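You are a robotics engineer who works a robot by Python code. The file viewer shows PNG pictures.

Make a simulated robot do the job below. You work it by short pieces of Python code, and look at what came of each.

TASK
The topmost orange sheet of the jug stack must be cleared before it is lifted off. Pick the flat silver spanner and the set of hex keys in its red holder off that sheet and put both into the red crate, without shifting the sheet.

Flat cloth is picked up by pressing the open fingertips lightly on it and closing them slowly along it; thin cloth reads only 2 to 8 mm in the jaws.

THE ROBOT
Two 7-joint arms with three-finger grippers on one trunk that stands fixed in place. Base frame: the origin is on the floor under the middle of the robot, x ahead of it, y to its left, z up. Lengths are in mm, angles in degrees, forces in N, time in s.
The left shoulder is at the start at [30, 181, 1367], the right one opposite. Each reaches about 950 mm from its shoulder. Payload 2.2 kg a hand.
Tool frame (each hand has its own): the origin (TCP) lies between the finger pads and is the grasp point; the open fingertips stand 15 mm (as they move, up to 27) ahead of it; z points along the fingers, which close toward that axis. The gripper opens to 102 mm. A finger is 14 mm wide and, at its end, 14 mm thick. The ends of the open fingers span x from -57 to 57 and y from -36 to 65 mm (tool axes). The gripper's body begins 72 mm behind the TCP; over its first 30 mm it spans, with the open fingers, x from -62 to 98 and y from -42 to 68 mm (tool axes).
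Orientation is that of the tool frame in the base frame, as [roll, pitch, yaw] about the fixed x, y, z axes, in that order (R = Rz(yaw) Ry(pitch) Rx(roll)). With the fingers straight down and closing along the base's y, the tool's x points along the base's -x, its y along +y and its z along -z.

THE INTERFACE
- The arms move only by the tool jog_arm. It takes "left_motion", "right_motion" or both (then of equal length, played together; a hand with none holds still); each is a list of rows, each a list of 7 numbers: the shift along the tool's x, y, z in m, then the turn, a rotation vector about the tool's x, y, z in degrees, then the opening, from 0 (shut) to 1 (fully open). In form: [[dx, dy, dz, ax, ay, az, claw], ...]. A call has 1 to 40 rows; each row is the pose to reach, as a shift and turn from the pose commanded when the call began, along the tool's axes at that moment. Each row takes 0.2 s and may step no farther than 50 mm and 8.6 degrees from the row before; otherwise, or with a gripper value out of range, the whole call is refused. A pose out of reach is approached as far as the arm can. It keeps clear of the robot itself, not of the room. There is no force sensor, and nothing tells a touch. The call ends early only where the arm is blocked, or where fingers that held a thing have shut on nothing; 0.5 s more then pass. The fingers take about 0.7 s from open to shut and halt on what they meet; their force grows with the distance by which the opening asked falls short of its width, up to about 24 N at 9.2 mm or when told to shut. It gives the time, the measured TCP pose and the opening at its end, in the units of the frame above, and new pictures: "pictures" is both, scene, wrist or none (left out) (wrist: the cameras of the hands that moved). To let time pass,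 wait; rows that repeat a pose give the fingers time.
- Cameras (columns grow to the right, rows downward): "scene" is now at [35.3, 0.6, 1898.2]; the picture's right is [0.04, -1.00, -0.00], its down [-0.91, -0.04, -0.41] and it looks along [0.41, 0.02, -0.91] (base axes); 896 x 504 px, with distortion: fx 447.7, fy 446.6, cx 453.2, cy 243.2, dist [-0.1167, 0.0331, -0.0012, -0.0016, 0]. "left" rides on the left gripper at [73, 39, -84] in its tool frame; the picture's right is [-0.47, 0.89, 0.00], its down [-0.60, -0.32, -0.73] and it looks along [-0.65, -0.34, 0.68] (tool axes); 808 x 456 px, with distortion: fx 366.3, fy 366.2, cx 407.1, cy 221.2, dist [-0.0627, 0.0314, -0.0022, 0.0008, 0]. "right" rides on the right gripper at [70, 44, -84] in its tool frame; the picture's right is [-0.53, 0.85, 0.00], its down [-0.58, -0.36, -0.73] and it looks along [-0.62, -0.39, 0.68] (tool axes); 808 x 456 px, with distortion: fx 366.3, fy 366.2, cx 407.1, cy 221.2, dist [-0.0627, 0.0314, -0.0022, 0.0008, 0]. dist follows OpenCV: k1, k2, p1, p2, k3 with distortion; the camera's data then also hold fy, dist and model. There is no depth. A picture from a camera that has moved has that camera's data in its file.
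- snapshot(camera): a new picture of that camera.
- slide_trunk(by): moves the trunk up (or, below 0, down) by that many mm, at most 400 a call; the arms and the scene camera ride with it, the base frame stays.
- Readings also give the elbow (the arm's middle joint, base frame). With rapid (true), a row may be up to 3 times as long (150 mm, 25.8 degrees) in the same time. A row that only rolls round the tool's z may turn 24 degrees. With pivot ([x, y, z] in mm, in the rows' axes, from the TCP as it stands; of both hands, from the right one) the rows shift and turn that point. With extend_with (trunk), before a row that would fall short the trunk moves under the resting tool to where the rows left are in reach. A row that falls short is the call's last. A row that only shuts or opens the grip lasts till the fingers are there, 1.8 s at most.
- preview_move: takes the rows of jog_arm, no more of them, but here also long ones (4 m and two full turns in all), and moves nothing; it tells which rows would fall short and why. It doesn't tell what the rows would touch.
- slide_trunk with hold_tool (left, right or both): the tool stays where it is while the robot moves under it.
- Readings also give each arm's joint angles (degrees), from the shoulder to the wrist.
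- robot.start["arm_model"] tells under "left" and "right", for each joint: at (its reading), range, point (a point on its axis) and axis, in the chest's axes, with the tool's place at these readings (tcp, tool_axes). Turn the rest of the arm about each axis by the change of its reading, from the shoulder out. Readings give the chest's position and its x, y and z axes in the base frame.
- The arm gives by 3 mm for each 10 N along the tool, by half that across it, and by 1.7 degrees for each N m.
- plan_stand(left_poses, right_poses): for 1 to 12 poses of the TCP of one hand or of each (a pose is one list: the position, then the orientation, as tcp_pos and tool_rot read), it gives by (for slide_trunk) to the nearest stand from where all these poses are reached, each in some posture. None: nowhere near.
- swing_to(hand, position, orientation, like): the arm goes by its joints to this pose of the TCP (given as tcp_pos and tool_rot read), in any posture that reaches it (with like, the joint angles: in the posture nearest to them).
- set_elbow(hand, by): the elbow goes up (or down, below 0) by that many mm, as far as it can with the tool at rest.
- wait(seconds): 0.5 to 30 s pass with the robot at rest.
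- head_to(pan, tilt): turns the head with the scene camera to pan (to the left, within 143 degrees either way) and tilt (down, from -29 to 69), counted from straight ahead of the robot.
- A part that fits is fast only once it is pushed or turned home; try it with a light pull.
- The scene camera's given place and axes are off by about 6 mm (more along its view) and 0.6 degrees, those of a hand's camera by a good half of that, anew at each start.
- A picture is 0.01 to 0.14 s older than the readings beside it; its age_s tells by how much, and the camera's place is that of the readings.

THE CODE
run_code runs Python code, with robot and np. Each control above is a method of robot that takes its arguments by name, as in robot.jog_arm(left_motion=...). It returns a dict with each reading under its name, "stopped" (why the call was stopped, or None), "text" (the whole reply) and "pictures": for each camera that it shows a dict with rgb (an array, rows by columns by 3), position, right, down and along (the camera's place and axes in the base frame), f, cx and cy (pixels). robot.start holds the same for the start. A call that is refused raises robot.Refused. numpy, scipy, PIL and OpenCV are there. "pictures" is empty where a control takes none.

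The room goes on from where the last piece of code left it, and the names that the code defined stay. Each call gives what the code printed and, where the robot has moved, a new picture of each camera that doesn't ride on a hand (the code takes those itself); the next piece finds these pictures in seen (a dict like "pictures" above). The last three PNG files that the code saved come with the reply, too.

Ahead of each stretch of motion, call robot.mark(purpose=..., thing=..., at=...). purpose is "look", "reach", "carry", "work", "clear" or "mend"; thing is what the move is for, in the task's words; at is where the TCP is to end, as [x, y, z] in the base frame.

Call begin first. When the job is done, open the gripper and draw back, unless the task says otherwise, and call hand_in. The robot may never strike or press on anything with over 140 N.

Request:
begin()

```text
The code runs in /workdir/runs/start0.
clock: 0.0
left_tcp_pos: [418.8, -16.0, 1572.8]
left_tool_rot: [179.9, -0.2, -180.0]
left_opening: 100.2
left_joint angles: [-40.8, 23.6, -7.7, 80.2, -15.2, 97.1, 40.6]
left_elbow: [154.6, 195.7, 1724.5]
right_tcp_pos: [286.2, -406.0, 1504.5]
right_tool_rot: [179.9, -0.1, 180.0]
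right_opening: 99.7
right_joint angles: [18.0, -23.5, 11.7, 98.4, -19.0, 87.1, -18.1]
right_elbow: [-43.1, -281.9, 1716.0]
trunk travel left (down, up): [-451.0, 89.0]
chest position: [2.1, -1.2, 1365.5]
chest axes: [[1.0, -0.0004, -0.0018], [0.0004, 1.0, 0.0011], [0.0018, -0.0011, 1.0]]
head pan, tilt: [2.5, 65.8]
at 0 s; pictures: scene
```

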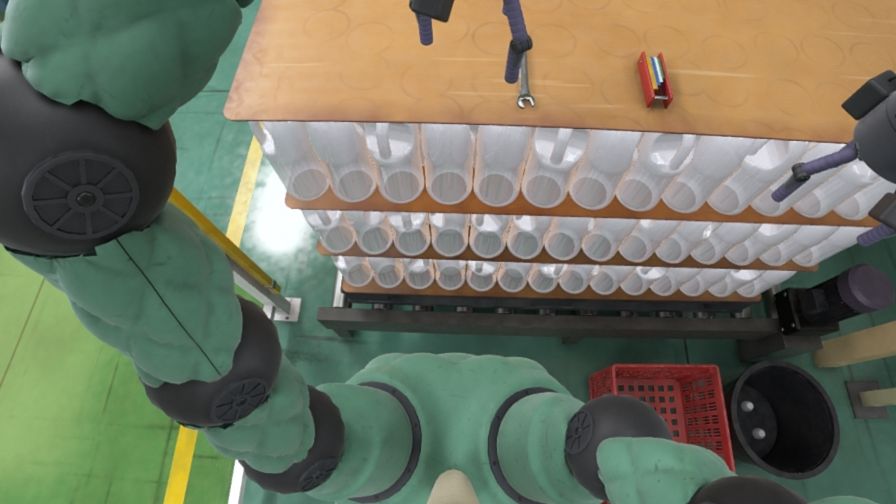

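```python
import numpy as np, cv2
from PIL import Image
print(robot.start.keys())
for k,v in robot.start.items():
    if k!='pictures': print(k,v)
P0={}
for c in ['scene','left','right']:
    r=robot.snapshot(camera=c)
    p=r['pictures'][c]; P0[c]=p
    print(c,{k:v for k,v in p.items() if k!='rgb'})
    im=Image.fromarray(p['rgb']); im.resize((im.width*2,im.height*2),Image.LANCZOS).save(f'{c}0.png')
```

```text
dict_keys(['stopped', 'text', 'clock', 'left_tcp_pos', 'left_tool_rot', 'left_opening', 'left_joint angles', 'left_elbow', 'right_tcp_pos', 'right_tool_rot', 'right_opening', 'right_joint angles', 'right_elbow', 'trunk travel left (down, up)', 'chest position', 'chest axes', 'head pan, tilt', 'pictures', 'arm_model'])
stopped None
text clock: 0.0
left_tcp_pos: [418.8, -16.0, 1572.8]
left_tool_rot: [179.9, -0.2, -180.0]
left_opening: 100.2
left_joint angles: [-40.8, 23.6, -7.7, 80.2, -15.2, 97.1, 40.6]
left_elbow: [154.6, 195.7, 1724.5]
right_tcp_pos: [286.2, -406.0, 1504.5]
right_tool_rot: [179.9, -0.1, 180.0]
right_opening: 99.7
right_joint angles: [18.0, -23.5, 11.7, 98.4, -19.0, 87.1, -18.1]
right_elbow: [-43.1, -281.9, 1716.0]
trunk travel left (down, up): [-451.0, 89.0]
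chest position: [2.1, -1.2, 1365.5]
chest axes: [[1.0, -0.0004, -0.0018], [0.0004, 1.0, 0.0011], [0.0018, -0.0011, 1.0]]
head pan, tilt: [2.5, 65.8]
clock 0.0
left_tcp_pos [418.8, -16.0, 1572.8]
left_tool_rot [179.9, -0.2, -180.0]
left_opening 100.2
left_joint angles [-40.8, 23.6, -7.7, 80.2, -15.2, 97.1, 40.6]
left_elbow [154.6, 195.7, 1724.5]
right_tcp_pos [286.2, -406.0, 1504.5]
right_tool_rot [179.9, -0.1, 180.0]
right_opening 99.7
right_joint angles [18.0, -23.5, 11.7, 98.4, -19.0, 87.1, -18.1]
right_elbow [-43.1, -281.9, 1716.0]
trunk travel left (down, up) [-451.0, 89.0]
chest position [2.1, -1.2, 1365.5]
chest axes [[1.0, -0.0004, -0.0018], [0.0004, 1.0, 0.0011], [0.0018, -0.0011, 1.0]]
head pan, tilt [2.5, 65.8]
arm_model {'left': {'at': [-40.81, 23.6, -7.75, 80.18, -15.19, 97.1, 40.63], 'range': [[-129.0, 129.0], [-84.0, 118.0], [-26.0, 95.0], [2.0, 147.0], [-164.0, 164.0], [-115.0, 115.0], [-172.0, 172.0]], 'point': [[27.9, 125.1, -156.1], [27.6, 182.8, 1.2], [84.0, 195.8, 179.2], [150.0, 200.3, 358.4], [236.2, 139.4, 408.8], [413.1, -12.5, 438.4], [413.2, -12.6, 368.4]], 'axis': [[-0.0017, 0.3439, 0.939], [0.654, 0.7107, -0.2592], [0.654, 0.7107, -0.2592], [0.654, 0.7107, -0.2592], [-0.7525, 0.6464, -0.1263], [0.6515, 0.7586, 0.0007], [-0.0025, 0.0012, 1.0]], 'slides': [False, False, False, False, False, False, False], 'tcp': [413.6, -12.8, 209.9], 'tool_axes': [[-1.0, 0.0004, -0.0025], [0.0004, 1.0, -0.0012], [0.0025, -0.0012, -1.0]]}, 'right': {'at': [18.04, -23.53, 11.66, 98.43, -19.04, 87.12, -18.11], 'range': [[-129.0, 129.0], [-84.0, 118.0], [-26.0, 95.0], [2.0, 147.0], [-164.0, 164.0], [-115.0, 115.0], [-172.0, 172.0]], 'point': [[27.9, -122.5, -155.8], [27.6, -179.7, 1.6], [-43.8, -216.7, 170.7], [-45.3, -281.6, 350.3], [57.4, -328.3, 381.0], [280.5,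 -401.4, 369.8], [280.7, -401.4, 299.8]], 'axis': [[0.0017, 0.3419, -0.9398], [0.3091, 0.8936, 0.3256], [0.3091, 0.8936, 0.3256], [0.3091, 0.8936, 0.3256], [0.9492, -0.311, -0.0476], [0.3113, 0.9503, -0.0002], [0.0025, -0.001, -1.0]], 'slides': [False, False, False, False, False, False, False], 'tcp': [281.1, -401.6, 141.3], 'tool_axes': [[-1.0, 0.0005, -0.0025], [0.0005, 1.0, -0.001], [0.0025, -0.001, -1.0]]}}
scene {'position': array([3.5300e+01, 6.0000e-01, 1.8982e+03]), 'right': array([ 0.0434, -0.9991, -0.0012]), 'down': array([-0.9122, -0.0392, -0.4078]), 'along': array([ 0.4073,  0.0188, -0.9131]), 'f': 447.7, 'cx': 453.2, 'cy': 243.2, 'fy': 446.6, 'dist': array([-0.1167,  0.0331, -0.0012, -0.0016,  0.    ]), 'model': 'radial', 'age_s': 0.043}
left {'position': array([ 345.5,   22.2, 1655.9]), 'right': array([ 0.4659,  0.8849, -0.0009]), 'down': array([ 0.6047, -0.3177,  0.7304]), 'along': array([ 0.646 , -0.3408, -0.683 ]), 'f': 366.3, 'cx': 407.1, 'cy': 221.2, 'fy': 366.2, 'dist': array([-0.0627,  0.0314, -0.0022,  0.0008,  0.    ]), 'model': 'radial', 'age_s': 0.039}
right {'position': array([ 216.7, -361.1, 1587.2]), 'right': array([5.350e-01, 8.448e-01, 2.000e-04]), 'down': array([ 0.5762, -0.3651,  0.7311]), 'along': array([ 0.6178, -0.3911, -0.6822]), 'f': 366.3, 'cx': 407.1, 'cy': 221.2, 'fy': 366.2, 'dist': array([-0.0627,  0.0314, -0.0022,  0.0008,  0.    ]), 'model': 'radial', 'age_s': 0.021}
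at 0 s; pictures: scene0.png, left0.png, right0.png
```

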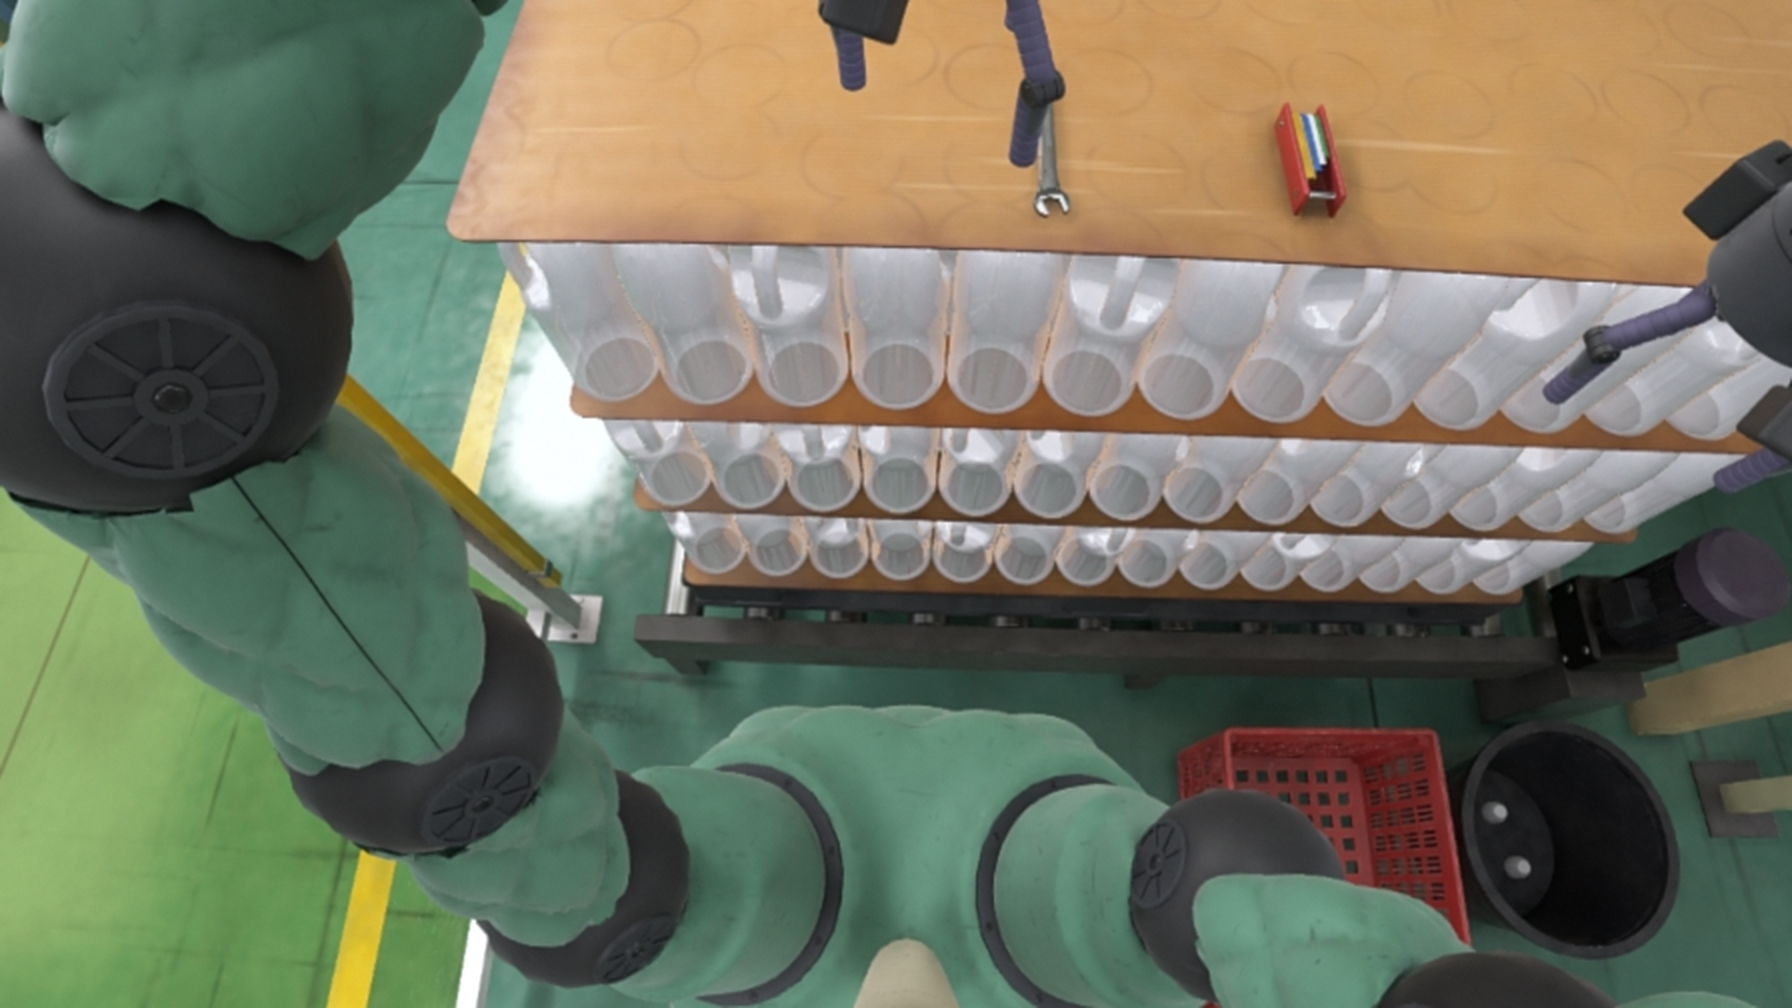

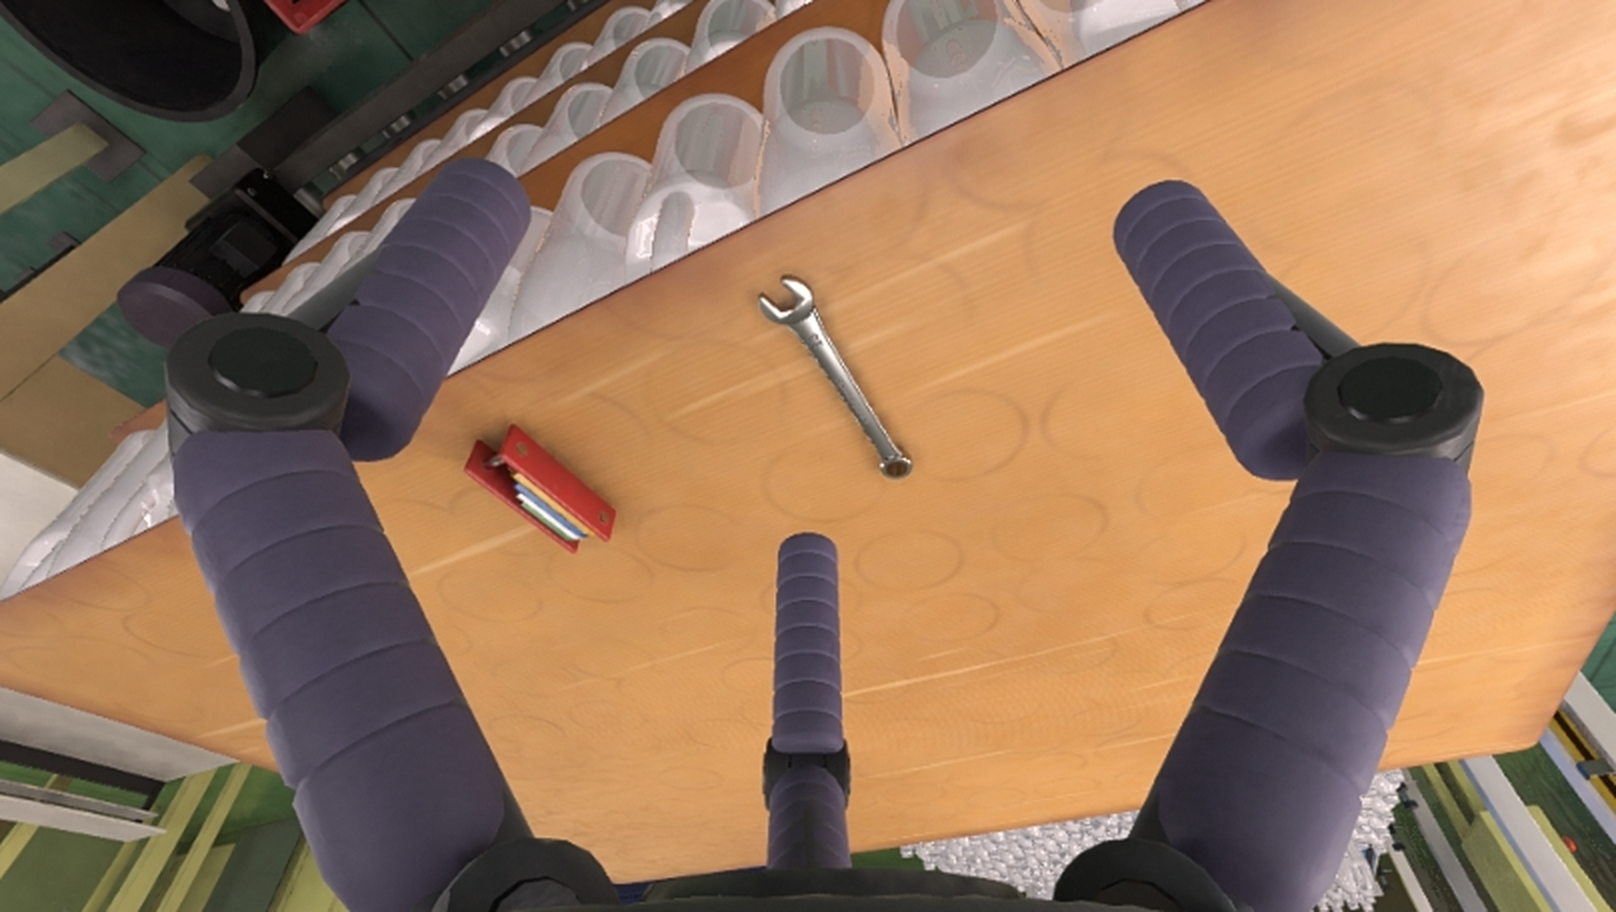

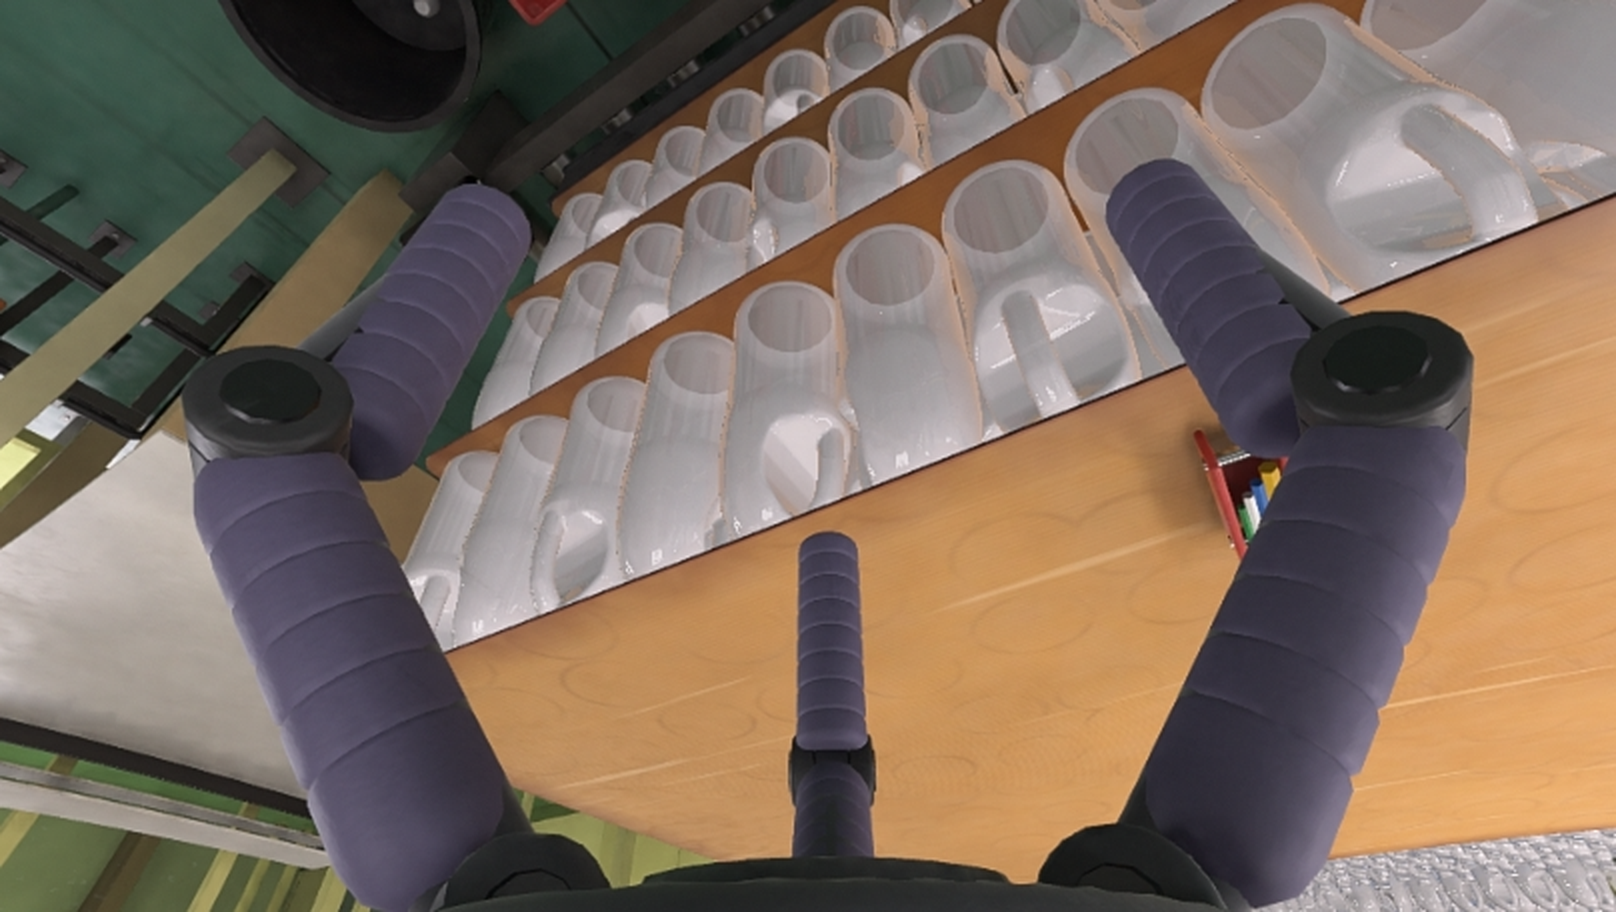

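```python
from scipy.spatial.transform import Rotation as Rot
from PIL import ImageDraw
def Kof(p): return np.array([[p['f'],0,p['cx']],[0,p.get('fy',p['f']),p['cy']],[0,0,1.]])
def Rof(p):
    M=np.stack([p['right'],p['down'],p['along']],1); U,_,Vt=np.linalg.svd(M); return U@Vt
def ray(p,u,v):
    q=cv2.undistortPointsIter(np.array([[[u,v]]],float),Kof(p),np.array(p['dist'],float),None,None,(3,100,1e-10))[0,0]
    d=Rof(p)@np.array([q[0],q[1],1.]); return np.array(p['position'],float),d/np.linalg.norm(d)
def onz(p,u,v,z):
    o,d=ray(p,u,v); return o+d*(z-o[2])/d[2]
def proj(p,X):
    X=np.atleast_2d(np.array(X,float)); Xc=(X-p['position'])@Rof(p)
    return cv2.projectPoints(Xc,np.zeros(3),np.zeros(3),Kof(p),np.array(p['dist'],float))[0][:,0]
def tri(*obs):
    A=np.zeros((3,3));b=np.zeros(3);rs=[ray(*o) for o in obs]
    for o,d in rs:
        M=np.eye(3)-np.outer(d,d);A+=M;b+=M@o
    X=np.linalg.solve(A,b)
    return X,[np.linalg.norm(np.cross(X-o,d)) for o,d in rs]
def crop(p,x0,y0,x1,y1,s,name,pts=None,step=10):
    im=Image.fromarray(p['rgb'][y0:y1,x0:x1]).resize(((x1-x0)*s,(y1-y0)*s),Image.BICUBIC)
    d=ImageDraw.Draw(im)
    for x in range((x0//step+1)*step,x1,step):
        d.line([((x-x0+.5)*s,0),((x-x0+.5)*s,6)],fill='black'); d.text(((x-x0+.5)*s+2,6),str(x),fill='black')
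    for y in range((y0//step+1)*step,y1,step):
        d.line([(0,(y-y0+.5)*s),(6,(y-y0+.5)*s)],fill='black'); d.text((8,(y-y0+.5)*s-5),str(y),fill='black')
    if pts is not None:
        for u,v in pts:
            a,b=(u-x0+.5)*s,(v-y0+.5)*s; d.ellipse([a-2,b-2,a+2,b+2],fill='cyan')
    im.save(name)
np.set_printoptions(precision=1,suppress=True)
crop(P0['scene'],490,20,700,140,7,'a.png')
crop(P0['left'],220,120,470,290,6,'b.png')
crop(P0['right'],570,190,680,300,8,'c.png')
```

```text
at 0 s; pictures: a.png, b.png, c.png
```

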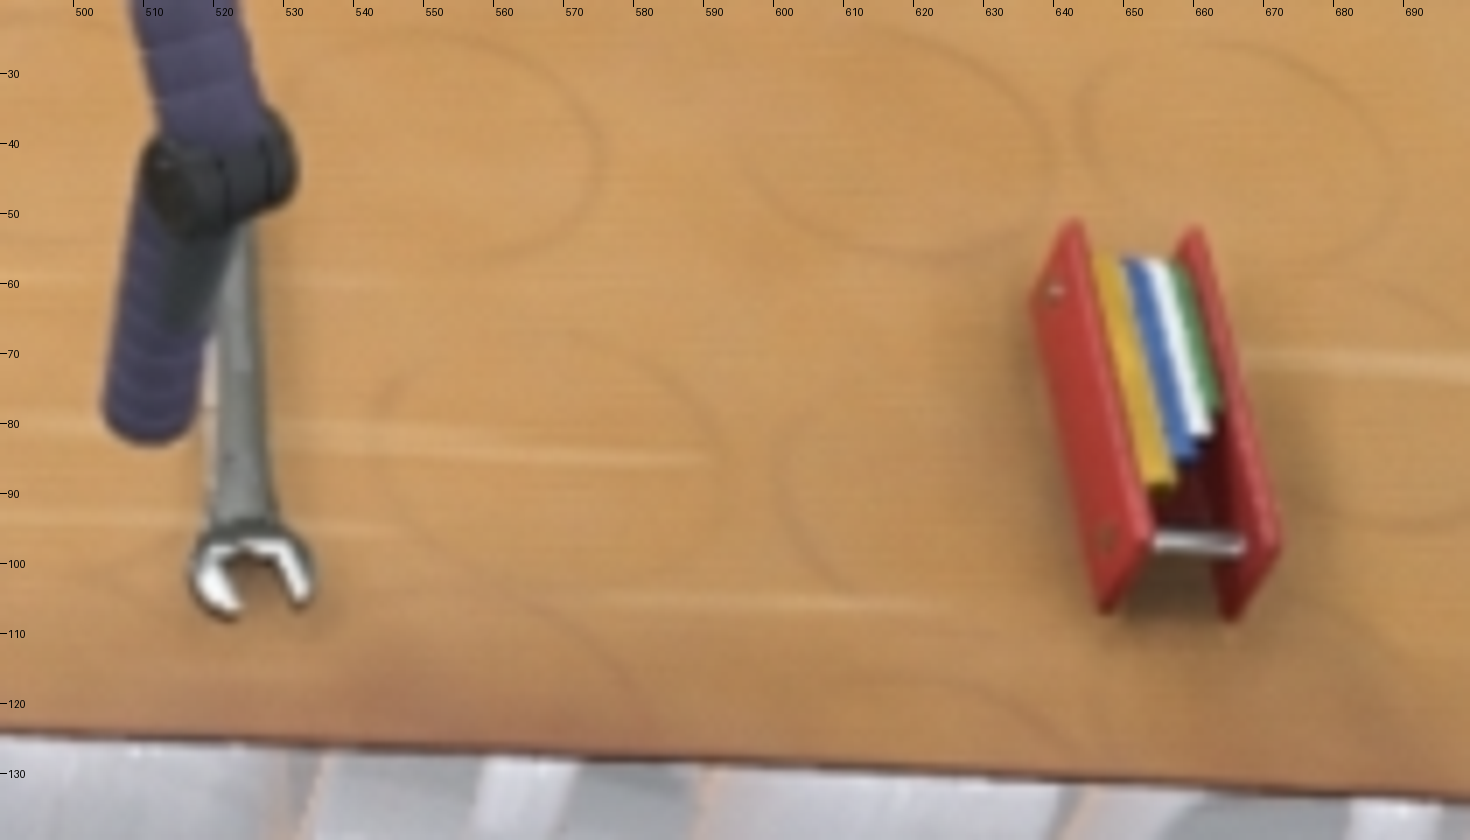

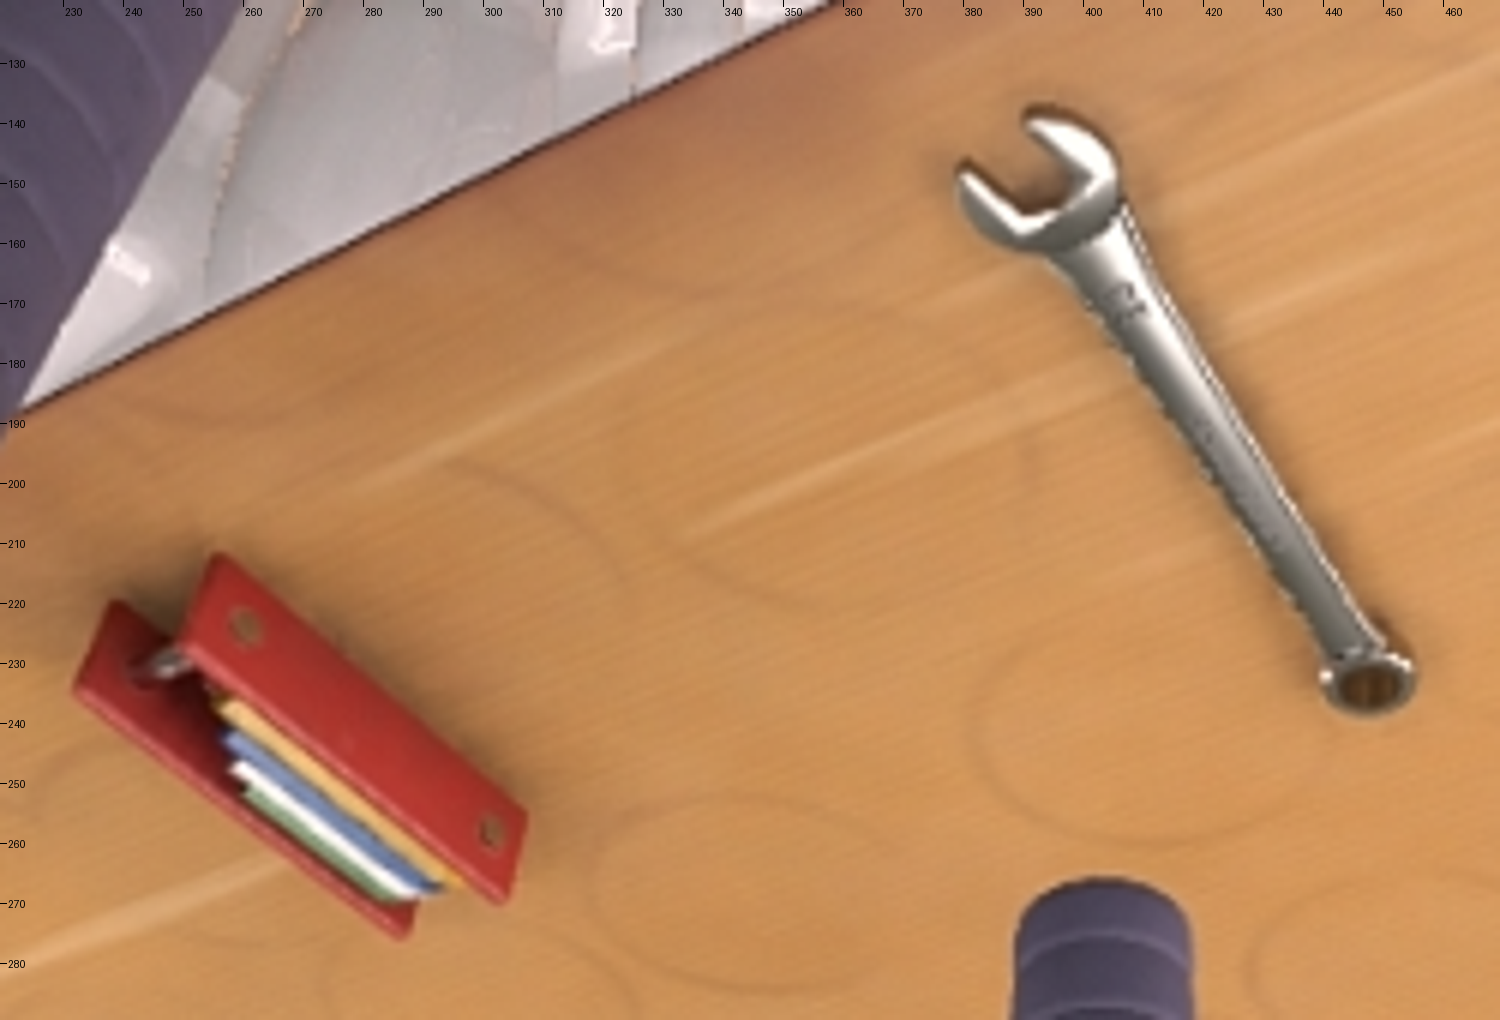

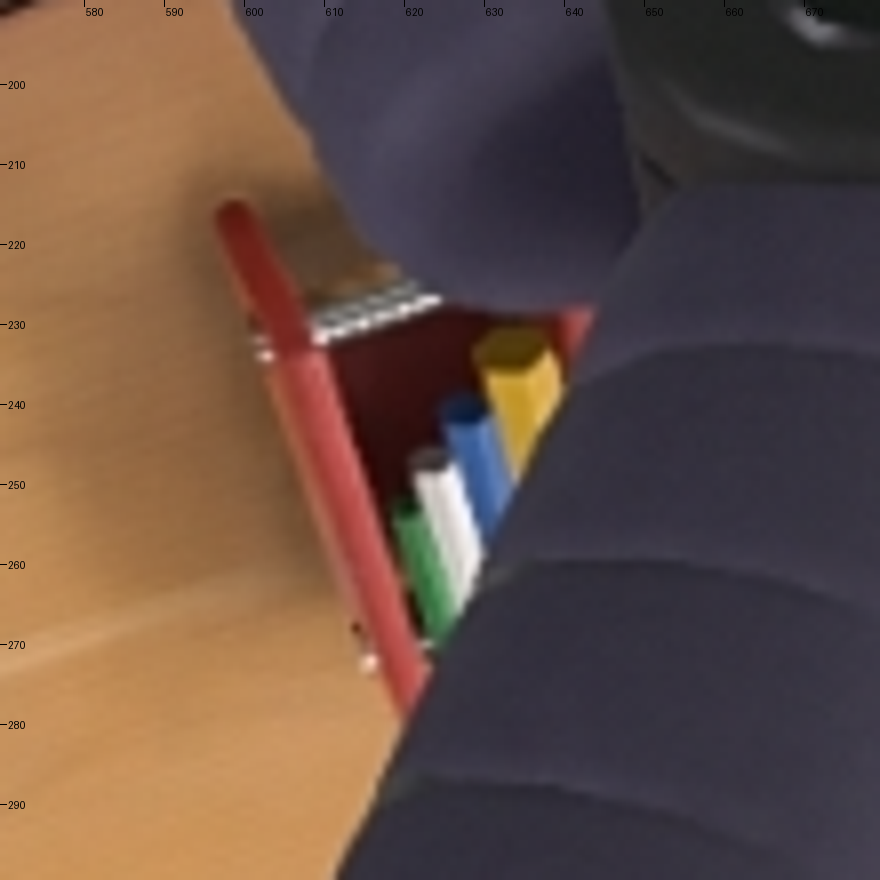

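```python
S,L,Rr=P0['scene'],P0['left'],P0['right']
pts={
'hexL near bottom':[(S,647.3,106.8),(L,256,211.7)],
'hexR near bottom':[(S,665.3,108),(L,239,219.7),(Rr,598.5,215)],
'hexR near bottom LR':[(L,239,219.7),(Rr,598.5,215)],
'hexR near bottom SR':[(S,665.3,108),(Rr,598.5,215)],
'hexR near top':[(S,671,97.5),(L,232,234),(Rr,606.5,234)],
'hexR near top LR':[(L,232,234),(Rr,606.5,234)],
'hexL near top':[(S,652.5,96),(L,250,227)],
'hexL far top':[(S,643,51),(L,303,270)],
'hexR far top':[(S,660,52.3),(L,286.5,275.7)],
'hexL far bottom':[(S,636.8,62.5),(L,307.3,255.3)],
'rivet near':[(S,647.5,96.3),(L,260.3,223.8)],
'rivet far':[(S,640.2,61),(L,301.3,258)],
'jaw L':[(S,523,106.5),(L,391,139.7)],
'jaw R':[(S,532.7,105.3),(L,380,148.5)],
'jaw throat':[(S,526,98.5),(L,395,154)],
'mark':[(S,523,85),(L,407.5,169.5)],
}
for k,o in pts.items():
    X,e=tri(*o);print(k,X,np.array(e))
crop(S,570,340,860,504,5,'a.png')
crop(L,100,0,200,60,8,'b.png')
crop(Rr,220,0,320,60,8,'c.png')
```

```text
hexL near bottom [ 543.7 -296.2 1338.5] [0.9 0.9]
hexR near bottom [ 551.8 -336.3 1327.6] [3.5 2.1 1.7]
hexR near bottom LR [ 550.2 -337.7 1327.6] [0. 0.]
hexR near bottom SR [ 559.5 -337.3 1321.2] [0.7 0.7]
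hexR near top [ 551.7 -336.6 1353. ] [4.6 2.9 2.2]
hexR near top LR [ 549.7 -338.6 1353.2] [0.4 0.4]
hexL near top [ 542.4 -294.3 1365.8] [0.6 0.6]
hexL far top [ 641.  -294.  1366.8] [1.3 1.3]
hexR far top [ 641.4 -324.1 1366.4] [1.2 1.2]
hexL far bottom [ 640.7 -292.2 1341.8] [0.8 0.8]
rivet near [ 553.  -292.5 1353. ] [0.8 0.8]
rivet far [ 631.5 -292.4 1353.4] [1.3 1.3]
jaw L [ 522.6  -88.9 1349.3] [1. 1.]
jaw R [ 527.6 -104.7 1347.5] [1. 1.]
jaw throat [ 540.   -94.2 1348.7] [0.9 0.9]
mark [ 554.2  -87.4 1363.1] [0.3 0.3]
at 0 s; pictures: a.png, b.png, c.png
```

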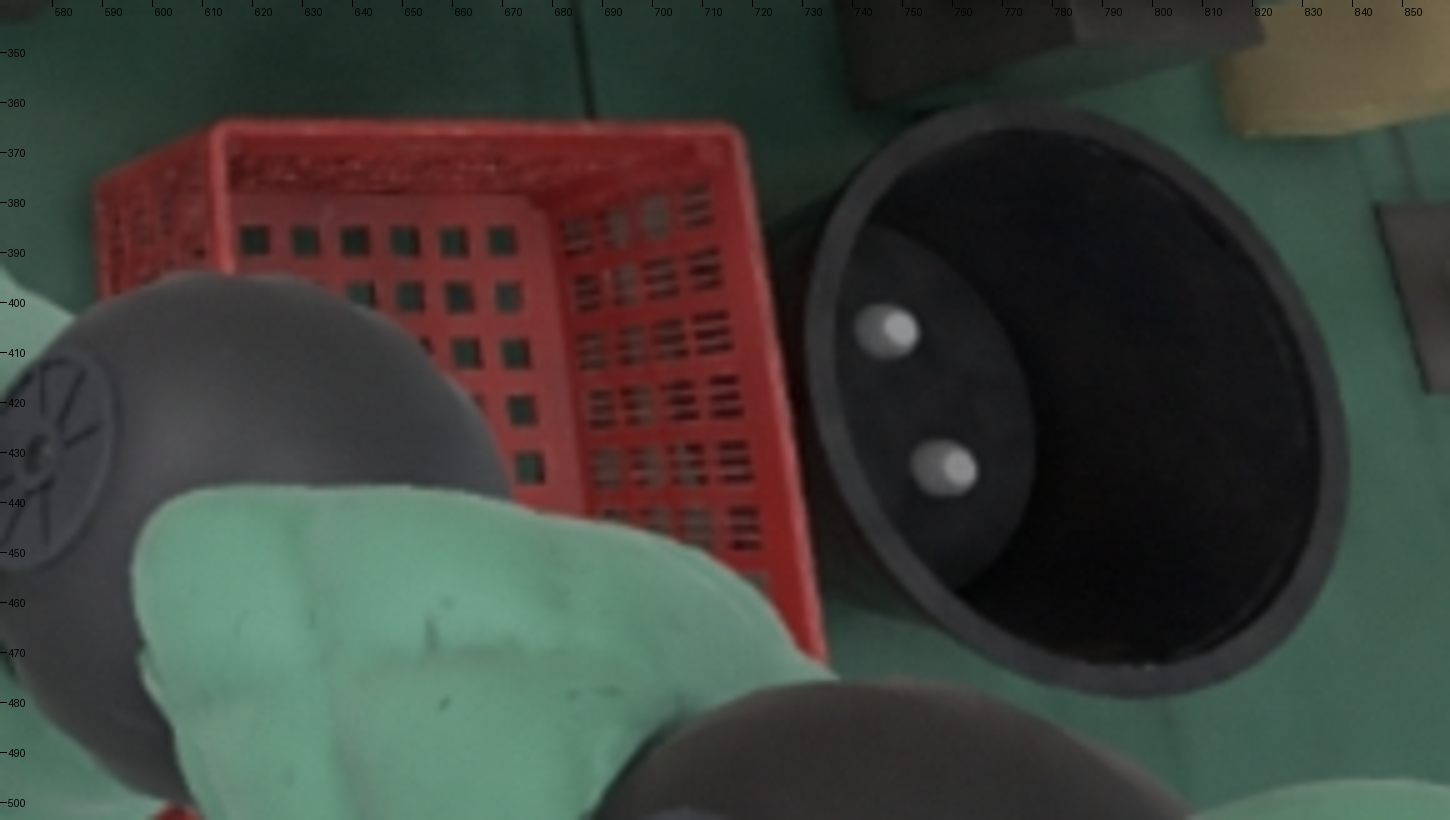

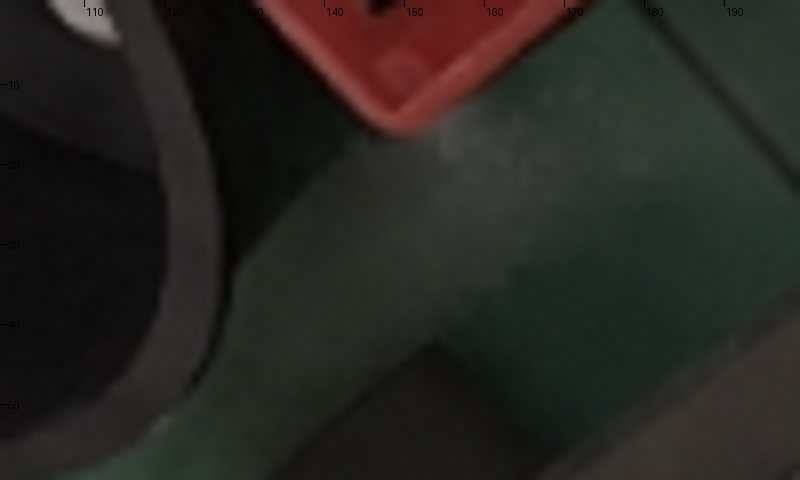

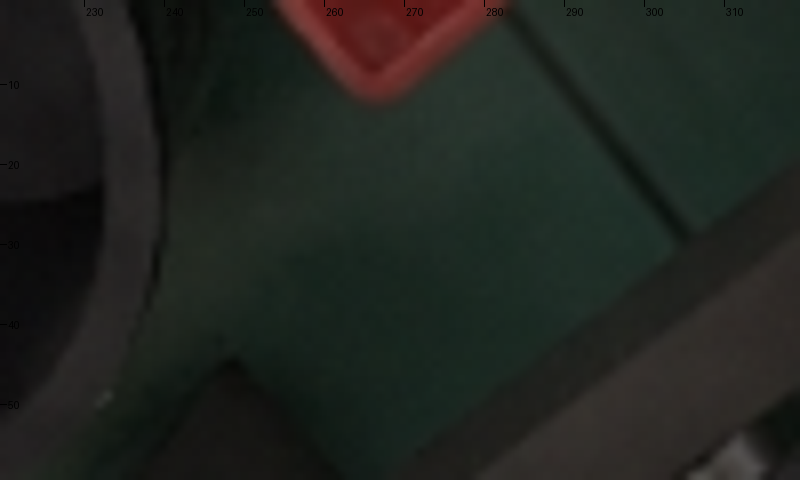

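```python
for o in ([(S,717,365),(L,149.5,16.3),(Rr,266.5,12.3)],[(S,717,365),(Rr,266.5,12.3)],[(S,717,365),(L,149.5,16.3)],[(L,149.5,16.3),(Rr,266.5,12.3)]):
    print(tri(*o))
print('foot',tri((S,740.5,360.5),(L,153.5,42),(Rr,248.5,44)))
for z in (300,350,400,450,500,550,600,650):
    print(z,onz(S,717,365,z),onz(S,612.5,364.5,z),onz(S,735,472,z),onz(S,613,393,z),onz(S,605,502,z))
for z in (0,100,200,250,300,350,400):
    print(z,onz(S,588,377,z),onz(S,677,380,z),onz(S,686,442,z),onz(S,620.5,387.5,z),onz(S,670,387.5,z),onz(S,675.5,433,z))
print('sheet edge')
for u,v in [(224,117),(490,123.5),(700,133.5),(845,143)]: print(onz(S,u,v,1335))
for u,v in [(222,188.5),(358,120),(600,1)]: print(onz(L,u,v,1335))
for u,v in [(223,326),(590,183),(805,97.5)]: print(onz(Rr,u,v,1335))
print('spanner')
for u,v in [(393,149),(400,158),(422,193),(445,227),(447.5,233)]: print(onz(L,u,v,1340))
```

```text
(array([ 298.4, -939.9,  325.8]), [np.float64(4.992191750717228), np.float64(2.826434545612293), np.float64(2.2912455767291577)])
(array([ 303.3, -961.1,  282.5]), [np.float64(1.6747148805249108), np.float64(1.6747148805249132)])
(array([ 297.1, -929.6,  339.4]), [np.float64(3.5230419108608806), np.float64(3.5230419108607482)])
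(array([ 298.6, -939.7,  331. ]), [np.float64(0.3006188984697577), np.float64(0.30061889846988027)])
foot (array([  361.2, -1214.9,    54.5]), [np.float64(7.834722473520652), np.float64(2.5313725048622544), np.float64(5.38742624800205)])
300 [ 301.7 -949.5  300. ] [ 298. -555.  300.] [ -60.9 -957.3  300. ] [ 198.5 -549.   300. ] [-151.4 -499.2  300. ]
350 [ 293.3 -919.8  350. ] [ 289.8 -537.6  350. ] [ -57.9 -927.3  350. ] [ 193.4 -531.8  350. ] [-145.6 -483.5  350. ]
400 [ 285. -890.  400.] [ 281.6 -520.2  400. ] [ -54.9 -897.4  400. ] [ 188.3 -514.6  400. ] [-139.7 -467.9  400. ]
450 [ 276.7 -860.3  450. ] [ 273.3 -502.8  450. ] [ -51.8 -867.4  450. ] [ 183.2 -497.4  450. ] [-133.9 -452.3  450. ]
500 [ 268.3 -830.6  500. ] [ 265.1 -485.4  500. ] [ -48.8 -837.4  500. ] [ 178.1 -480.2  500. ] [-128.  -436.6  500. ]
550 [ 260.  -800.9  550. ] [ 256.9 -468.   550. ] [ -45.8 -807.5  550. ] [ 173. -463.  550.] [-122.2 -421.   550. ]
600 [ 251.7 -771.1  600. ] [ 248.7 -450.7  600. ] [ -42.8 -777.5  600. ] [ 167.9 -445.8  600. ] [-116.4 -405.3  600. ]
650 [ 243.3 -741.4  650. ] [ 240.5 -433.3  650. ] [ -39.8 -747.5  650. ] [ 162.8 -428.6  650. ] [-110.5 -389.7  650. ]
0 [ 292.8 -550.1    0. ] [ 286.2 -936.4    0. ] [  36.8 -943.9    0. ] [ 252.1 -686.     0. ] [ 254.7 -901.4    0. ] [  71.9 -903.3    0. ]
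100 [ 279.2 -521.1  100. ] [ 273. -887.  100.] [  36.7 -894.2  100. ] [ 240.7 -649.8  100. ] [ 243.1 -853.8  100. ] [  69.9 -855.7  100. ]
200 [ 265.7 -492.1  200. ] [ 259.8 -837.6  200. ] [  36.7 -844.4  200. ] [ 229.3 -613.7  200. ] [ 231.6 -806.3  200. ] [  68.  -808.1  200. ]
250 [ 258.9 -477.6  250. ] [ 253.2 -813.   250. ] [  36.6 -819.5  250. ] [ 223.6 -595.6  250. ] [ 225.8 -782.6  250. ] [  67.  -784.3  250. ]
300 [ 252.1 -463.1  300. ] [ 246.6 -788.3  300. ] [  36.6 -794.7  300. ] [ 217.9 -577.5  300. ] [ 220.  -758.8  300. ] [  66.1 -760.5  300. ]
350 [ 245.3 -448.6  350. ] [ 240.  -763.6  350. ] [  36.5 -769.8  350. ] [ 212.1 -559.4  350. ] [ 214.3 -735.1  350. ] [  65.1 -736.6  350. ]
400 [ 238.5 -434.1  400. ] [ 233.4 -738.9  400. ] [  36.5 -744.9  400. ] [ 206.4 -541.3  400. ] [ 208.5 -711.3  400. ] [  64.2 -712.8  400. ]
sheet edge
[ 497.8  398.4 1335. ]
[ 496.5  -37.  1335. ]
[ 498.7 -380.  1335. ]
[ 499.4 -641.4 1335. ]
[ 496.6 -306.4 1335. ]
[ 496.1 -112.6 1335. ]
[ 494.4  116.2 1335. ]
[ 492.5 -863.  1335. ]
[ 491.8 -336.3 1335. ]
[ 491.1 -179.  1335. ]
spanner
[ 539.8  -97.  1340. ]
[ 553.4  -96.1 1340. ]
[ 609.7  -97.6 1340. ]
[ 676.6  -97.4 1340. ]
[ 688.9  -99.2 1340. ]
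at 0 s; pictures: none, as the robot has not moved
```

```python
AM=robot.start['arm_model']
def fk(side,q,chest=np.array([2.1,-1.2,1365.5]),cax=None):
    m=AM[side]; T=np.eye(4); pts=[]
    if cax is None: cax=np.array(robot.start['chest axes']).T
    for i in range(7):
        a=np.array(m['axis'][i]);a/=np.linalg.norm(a);p=np.array(m['point'][i])
        pts.append(T[:3,:3]@p+T[:3,3])
        Ri=Rot.from_rotvec(a*np.radians(q[i]-m['at'][i])).as_matrix()
        Ti=np.eye(4);Ti[:3,:3]=Ri;Ti[:3,3]=p-Ri@p;T=T@Ti
    tcp=T[:3,:3]@np.array(m['tcp'])+T[:3,3]; Rt=T[:3,:3]@np.array(m['tool_axes']).T
    return cax@tcp+chest,cax@Rt,np.array(pts)@cax.T+chest
print(fk('right',AM['right']['at']))
print(fk('right',[0,0,0,0,0,0,0]))
print(fk('right',[90,118,0,2,0,0,0],chest=np.array([2.1,-1.2,914.5])))
for x in (30,100,180):
  for y in (-640,-680,-720):
    for z in (40,80,120,160,200,240):
        r=robot.plan_stand(right_poses=[[x,y,z,180,0,90]])
        print(x,y,z,r['text'].replace('\n',' ')[:110])
```

```text
(array([ 283.3, -403.1, 1505.9]), array([[-1.,  0.,  0.],
       [ 0.,  1.,  0.],
       [-0.,  0., -1.]]), array([[  29.7, -123.5, 1209.5],
       [  29.6, -180.9, 1366.9],
       [ -41.5, -218.1, 1536. ],
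       [ -42.7, -283.2, 1715.6],
       [  60.1, -329.9, 1746. ],
       [ 283.1, -403.1, 1734.4],
       [ 283.2, -403. , 1664.4]]))
(array([  29.5, -506.1, 2257.8]), array([[ 1. ,  0. , -0. ],
       [-0. ,  0.9, -0.3],
       [ 0. ,  0.3,  0.9]]), array([[  29.7, -123.5, 1209.5],
       [  29.6, -180.9, 1366.9],
       [  29.6, -245.2, 1542.7],
       [  67.6, -309.4, 1718.5],
       [  29.5, -347.2, 1822.4],
       [  29.5, -427.8, 2043.2],
       [  29.5, -451.7, 2109. ]]))
(array([  29.4, -800.7,  196.2]), array([[ 0. ,  1. , -0. ],
       [ 0.8, -0. , -0.6],
       [-0.6,  0. , -0.8]]), array([[  29.7, -123.5,  758.5],
       [  29.7, -180.9,  915.8],
       [  29.6, -306.1,  776.6],
       [  29.5, -402.9,  611.9],
       [  29.5, -503. ,  551.6],
       [  29.4, -653.9,  371.4],
       [  29.5, -698.9,  317.8]]))
30 -640 40 by: None
30 -640 80 by: None
30 -640 120 by: None
30 -640 160 by: None
30 -640 200 by: None
30 -640 240 by: -400.0
30 -680 40 by: None
30 -680 80 by: None
30 -680 120 by: None
30 -680 160 by: None
30 -680 200 by: None
30 -680 240 by: None
30 -720 40 by: None
30 -720 80 by: None
30 -720 120 by: None
30 -720 160 by: None
30 -720 200 by: None
30 -720 240 by: None
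100 -640 40 by: None
100 -640 80 by: None
100 -640 120 by: None
100 -640 160 by: None
100 -640 200 by: None
100 -640 240 by: -400.0
100 -680 40 by: None
100 -680 80 by: None
100 -680 120 by: None
100 -680 160 by: None
100 -680 200 by: None
100 -680 240 by: None
100 -720 40 by: None
100 -720 80 by: None
100 -720 120 by: None
100 -720 160 by: None
100 -720 200 by: None
100 -720 240 by: None
180 -640 40 by: None
180 -640 80 by: None
180 -640 120 by: None
180 -640 160 by: None
180 -640 200 by: None
180 -640 240 by: None
180 -680 40 by: None
180 -680 80 by: None
180 -680 120 by: None
180 -680 160 by: None
180 -680 200 by: None
180 -680 240 by: None
180 -720 40 by: None
180 -720 80 by: None
180 -720 120 by: None
180 -720 160 by: None
180 -720 200 by: None
180 -720 240 by: None
at 0 s; pictures: scene
```

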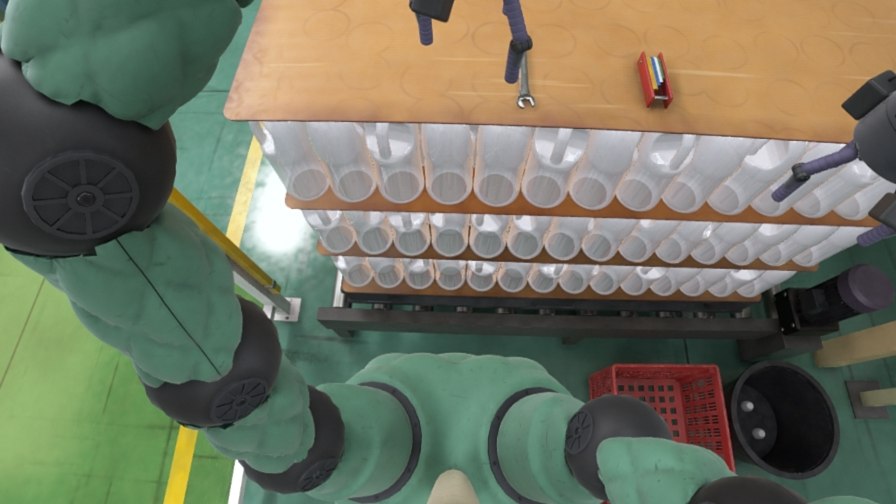

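```python
from scipy.interpolate import PchipInterpolator
from scipy.ndimage import gaussian_filter1d
def RPY(r): return Rot.from_euler('xyz',r,degrees=True)
last=dict(robot.start)
def upd(r):
    for k,v in r.items():
        if k!='pictures': last[k]=v
    return r
def meas(side): return np.array(last[side+'_tcp_pos'],float),RPY(last[side+'_tool_rot'])
def down(yaw): return RPY([180,0,180+yaw])
claw={'left':1.0,'right':1.0}
def path(side,wps,n=None,vmax=42,wmax=7,blend=40,ramp=3,start=None):
    """wps: list of (pos,Rot,claw). Rounded polyline, eased speed. Returns world samples."""
    p0,R0=start or meas(side)
    W=[np.r_[p0,0,0,0,claw[side]]]+[np.r_[p,np.degrees((R*R0.inv()).as_rotvec()),c] for p,R,c in wps]
    W=np.array(W); seg=np.maximum(np.linalg.norm(np.diff(W[:,:3],axis=0),axis=1),np.linalg.norm(np.diff(W[:,3:6],axis=0),axis=1)*vmax/wmax)+1e-6
    s=np.r_[0,np.cumsum(seg)]; N=2001; ss=np.linspace(0,s[-1],N)
    D=np.stack([np.interp(ss,s,W[:,i]) for i in range(7)],1)
    if blend and len(wps)>1:
        E=np.r_[2*D[0]-D[:0:-1],D,2*D[-1]-D[-2::-1]]
        D=gaussian_filter1d(E,blend/(s[-1]/N),axis=0)[N-1:2*N-1]
    seg=np.maximum(np.linalg.norm(np.diff(D[:,:3],axis=0),axis=1),np.linalg.norm(np.diff(D[:,3:6],axis=0),axis=1)*vmax/wmax)+1e-9
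    ss=np.r_[0,np.cumsum(seg)]
    def prof(n): 
        i=np.arange(n); return np.minimum(1,np.minimum((i+.7)/(ramp+.7),(n-1-i+.5)/(ramp+.5)))
    if n is None:
        n=2
        while prof(n).sum()*vmax<ss[-1]: n+=1
    t=np.cumsum(prof(n)); t=t/t[-1]*ss[-1]
    Q=np.stack([np.interp(t,ss,D[:,i]) for i in range(7)],1)
    return [(q[:3],Rot.from_rotvec(np.radians(q[3:6]))*R0,float(np.clip(q[6],0,1))) for q in Q]
def rows(side,samples,start=None):
    p0,R0=start or meas(side)
    return [[*map(float,R0.inv().apply(p-p0)/1000),*map(float,np.degrees((R0.inv()*R).as_rotvec())),c] for p,R,c in samples]
def save2(p,name):
    im=Image.fromarray(p['rgb']); im.resize((im.width*2,im.height*2),Image.LANCZOS).save(name)
sr=path('right',[(np.array([605,-102,1430.]),down(0),0.5)],vmax=38)
sl=path('left',[(np.array([300,220,1560.]),down(0),1.0)],n=len(sr))
print(len(sr))
print(robot.preview_move(left_motion=rows('left',sl),right_motion=rows('right',sr))['text'])
```

```text
16
every row is in reach
at 0 s; pictures: scene
```

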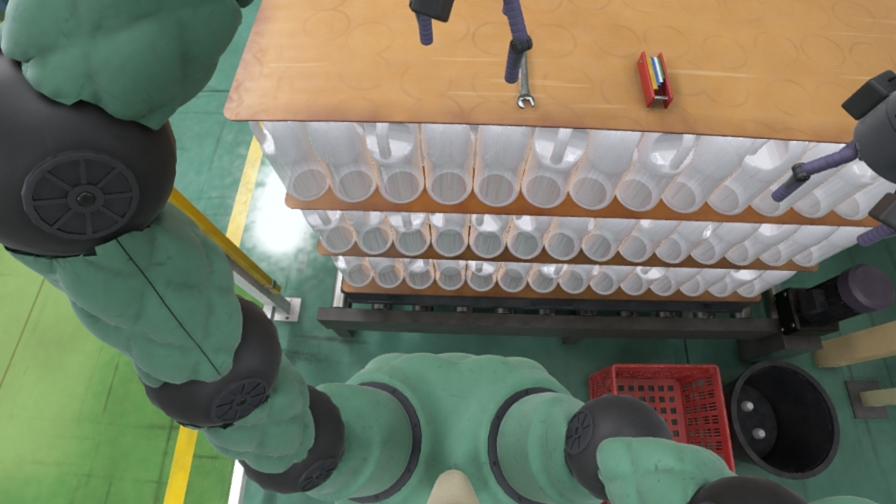

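```python
robot.mark(purpose='reach',thing='flat silver spanner',at=[605,-102,1362])
r=upd(robot.jog_arm(left_motion=rows('left',sl),right_motion=rows('right',sr),pictures='both'))
claw['right']=0.5
print(r['text'])
P1={c:robot.snapshot(camera=c)['pictures'][c] for c in ['scene','left','right']}
M1=dict(last)
save2(P1['right'],'a.png');save2(P1['left'],'b.png');save2(P1['scene'],'c.png')
```

```text
clock: 4.6
left_tcp_pos: [297.5, 222.0, 1561.1]
left_tool_rot: [-180.0, -0.2, 179.9]
left_opening: 100.2
left_joint angles: [-22.3, -11.0, -7.8, 108.5, -18.7, 97.6, 20.9]
left_elbow: [-24.0, 327.5, 1711.2]
right_tcp_pos: [602.6, -100.0, 1431.1]
right_tool_rot: [-179.8, 0.3, -179.9]
right_opening: 48.3
right_joint angles: [-17.4, 30.2, 12.2, 57.9, -19.4, 85.8, 19.6]
right_elbow: [270.3, -204.7, 1650.2]
left joints allow a turn about the tool's z of: [190.0, -150.0]
right joints allow a turn about the tool's z of: [150.0, -190.0]
trunk travel left (down, up): [-451.0, 89.0]
chest position: [3.1, 1.7, 1365.2]
chest axes: [[1.0, 0.0, -0.0023], [0.0, 1.0, -0.0005], [0.0023, 0.0005, 1.0]]
head pan, tilt: [2.5, 65.8]
at 5 s; pictures: scene, a.png, b.png, c.png
```

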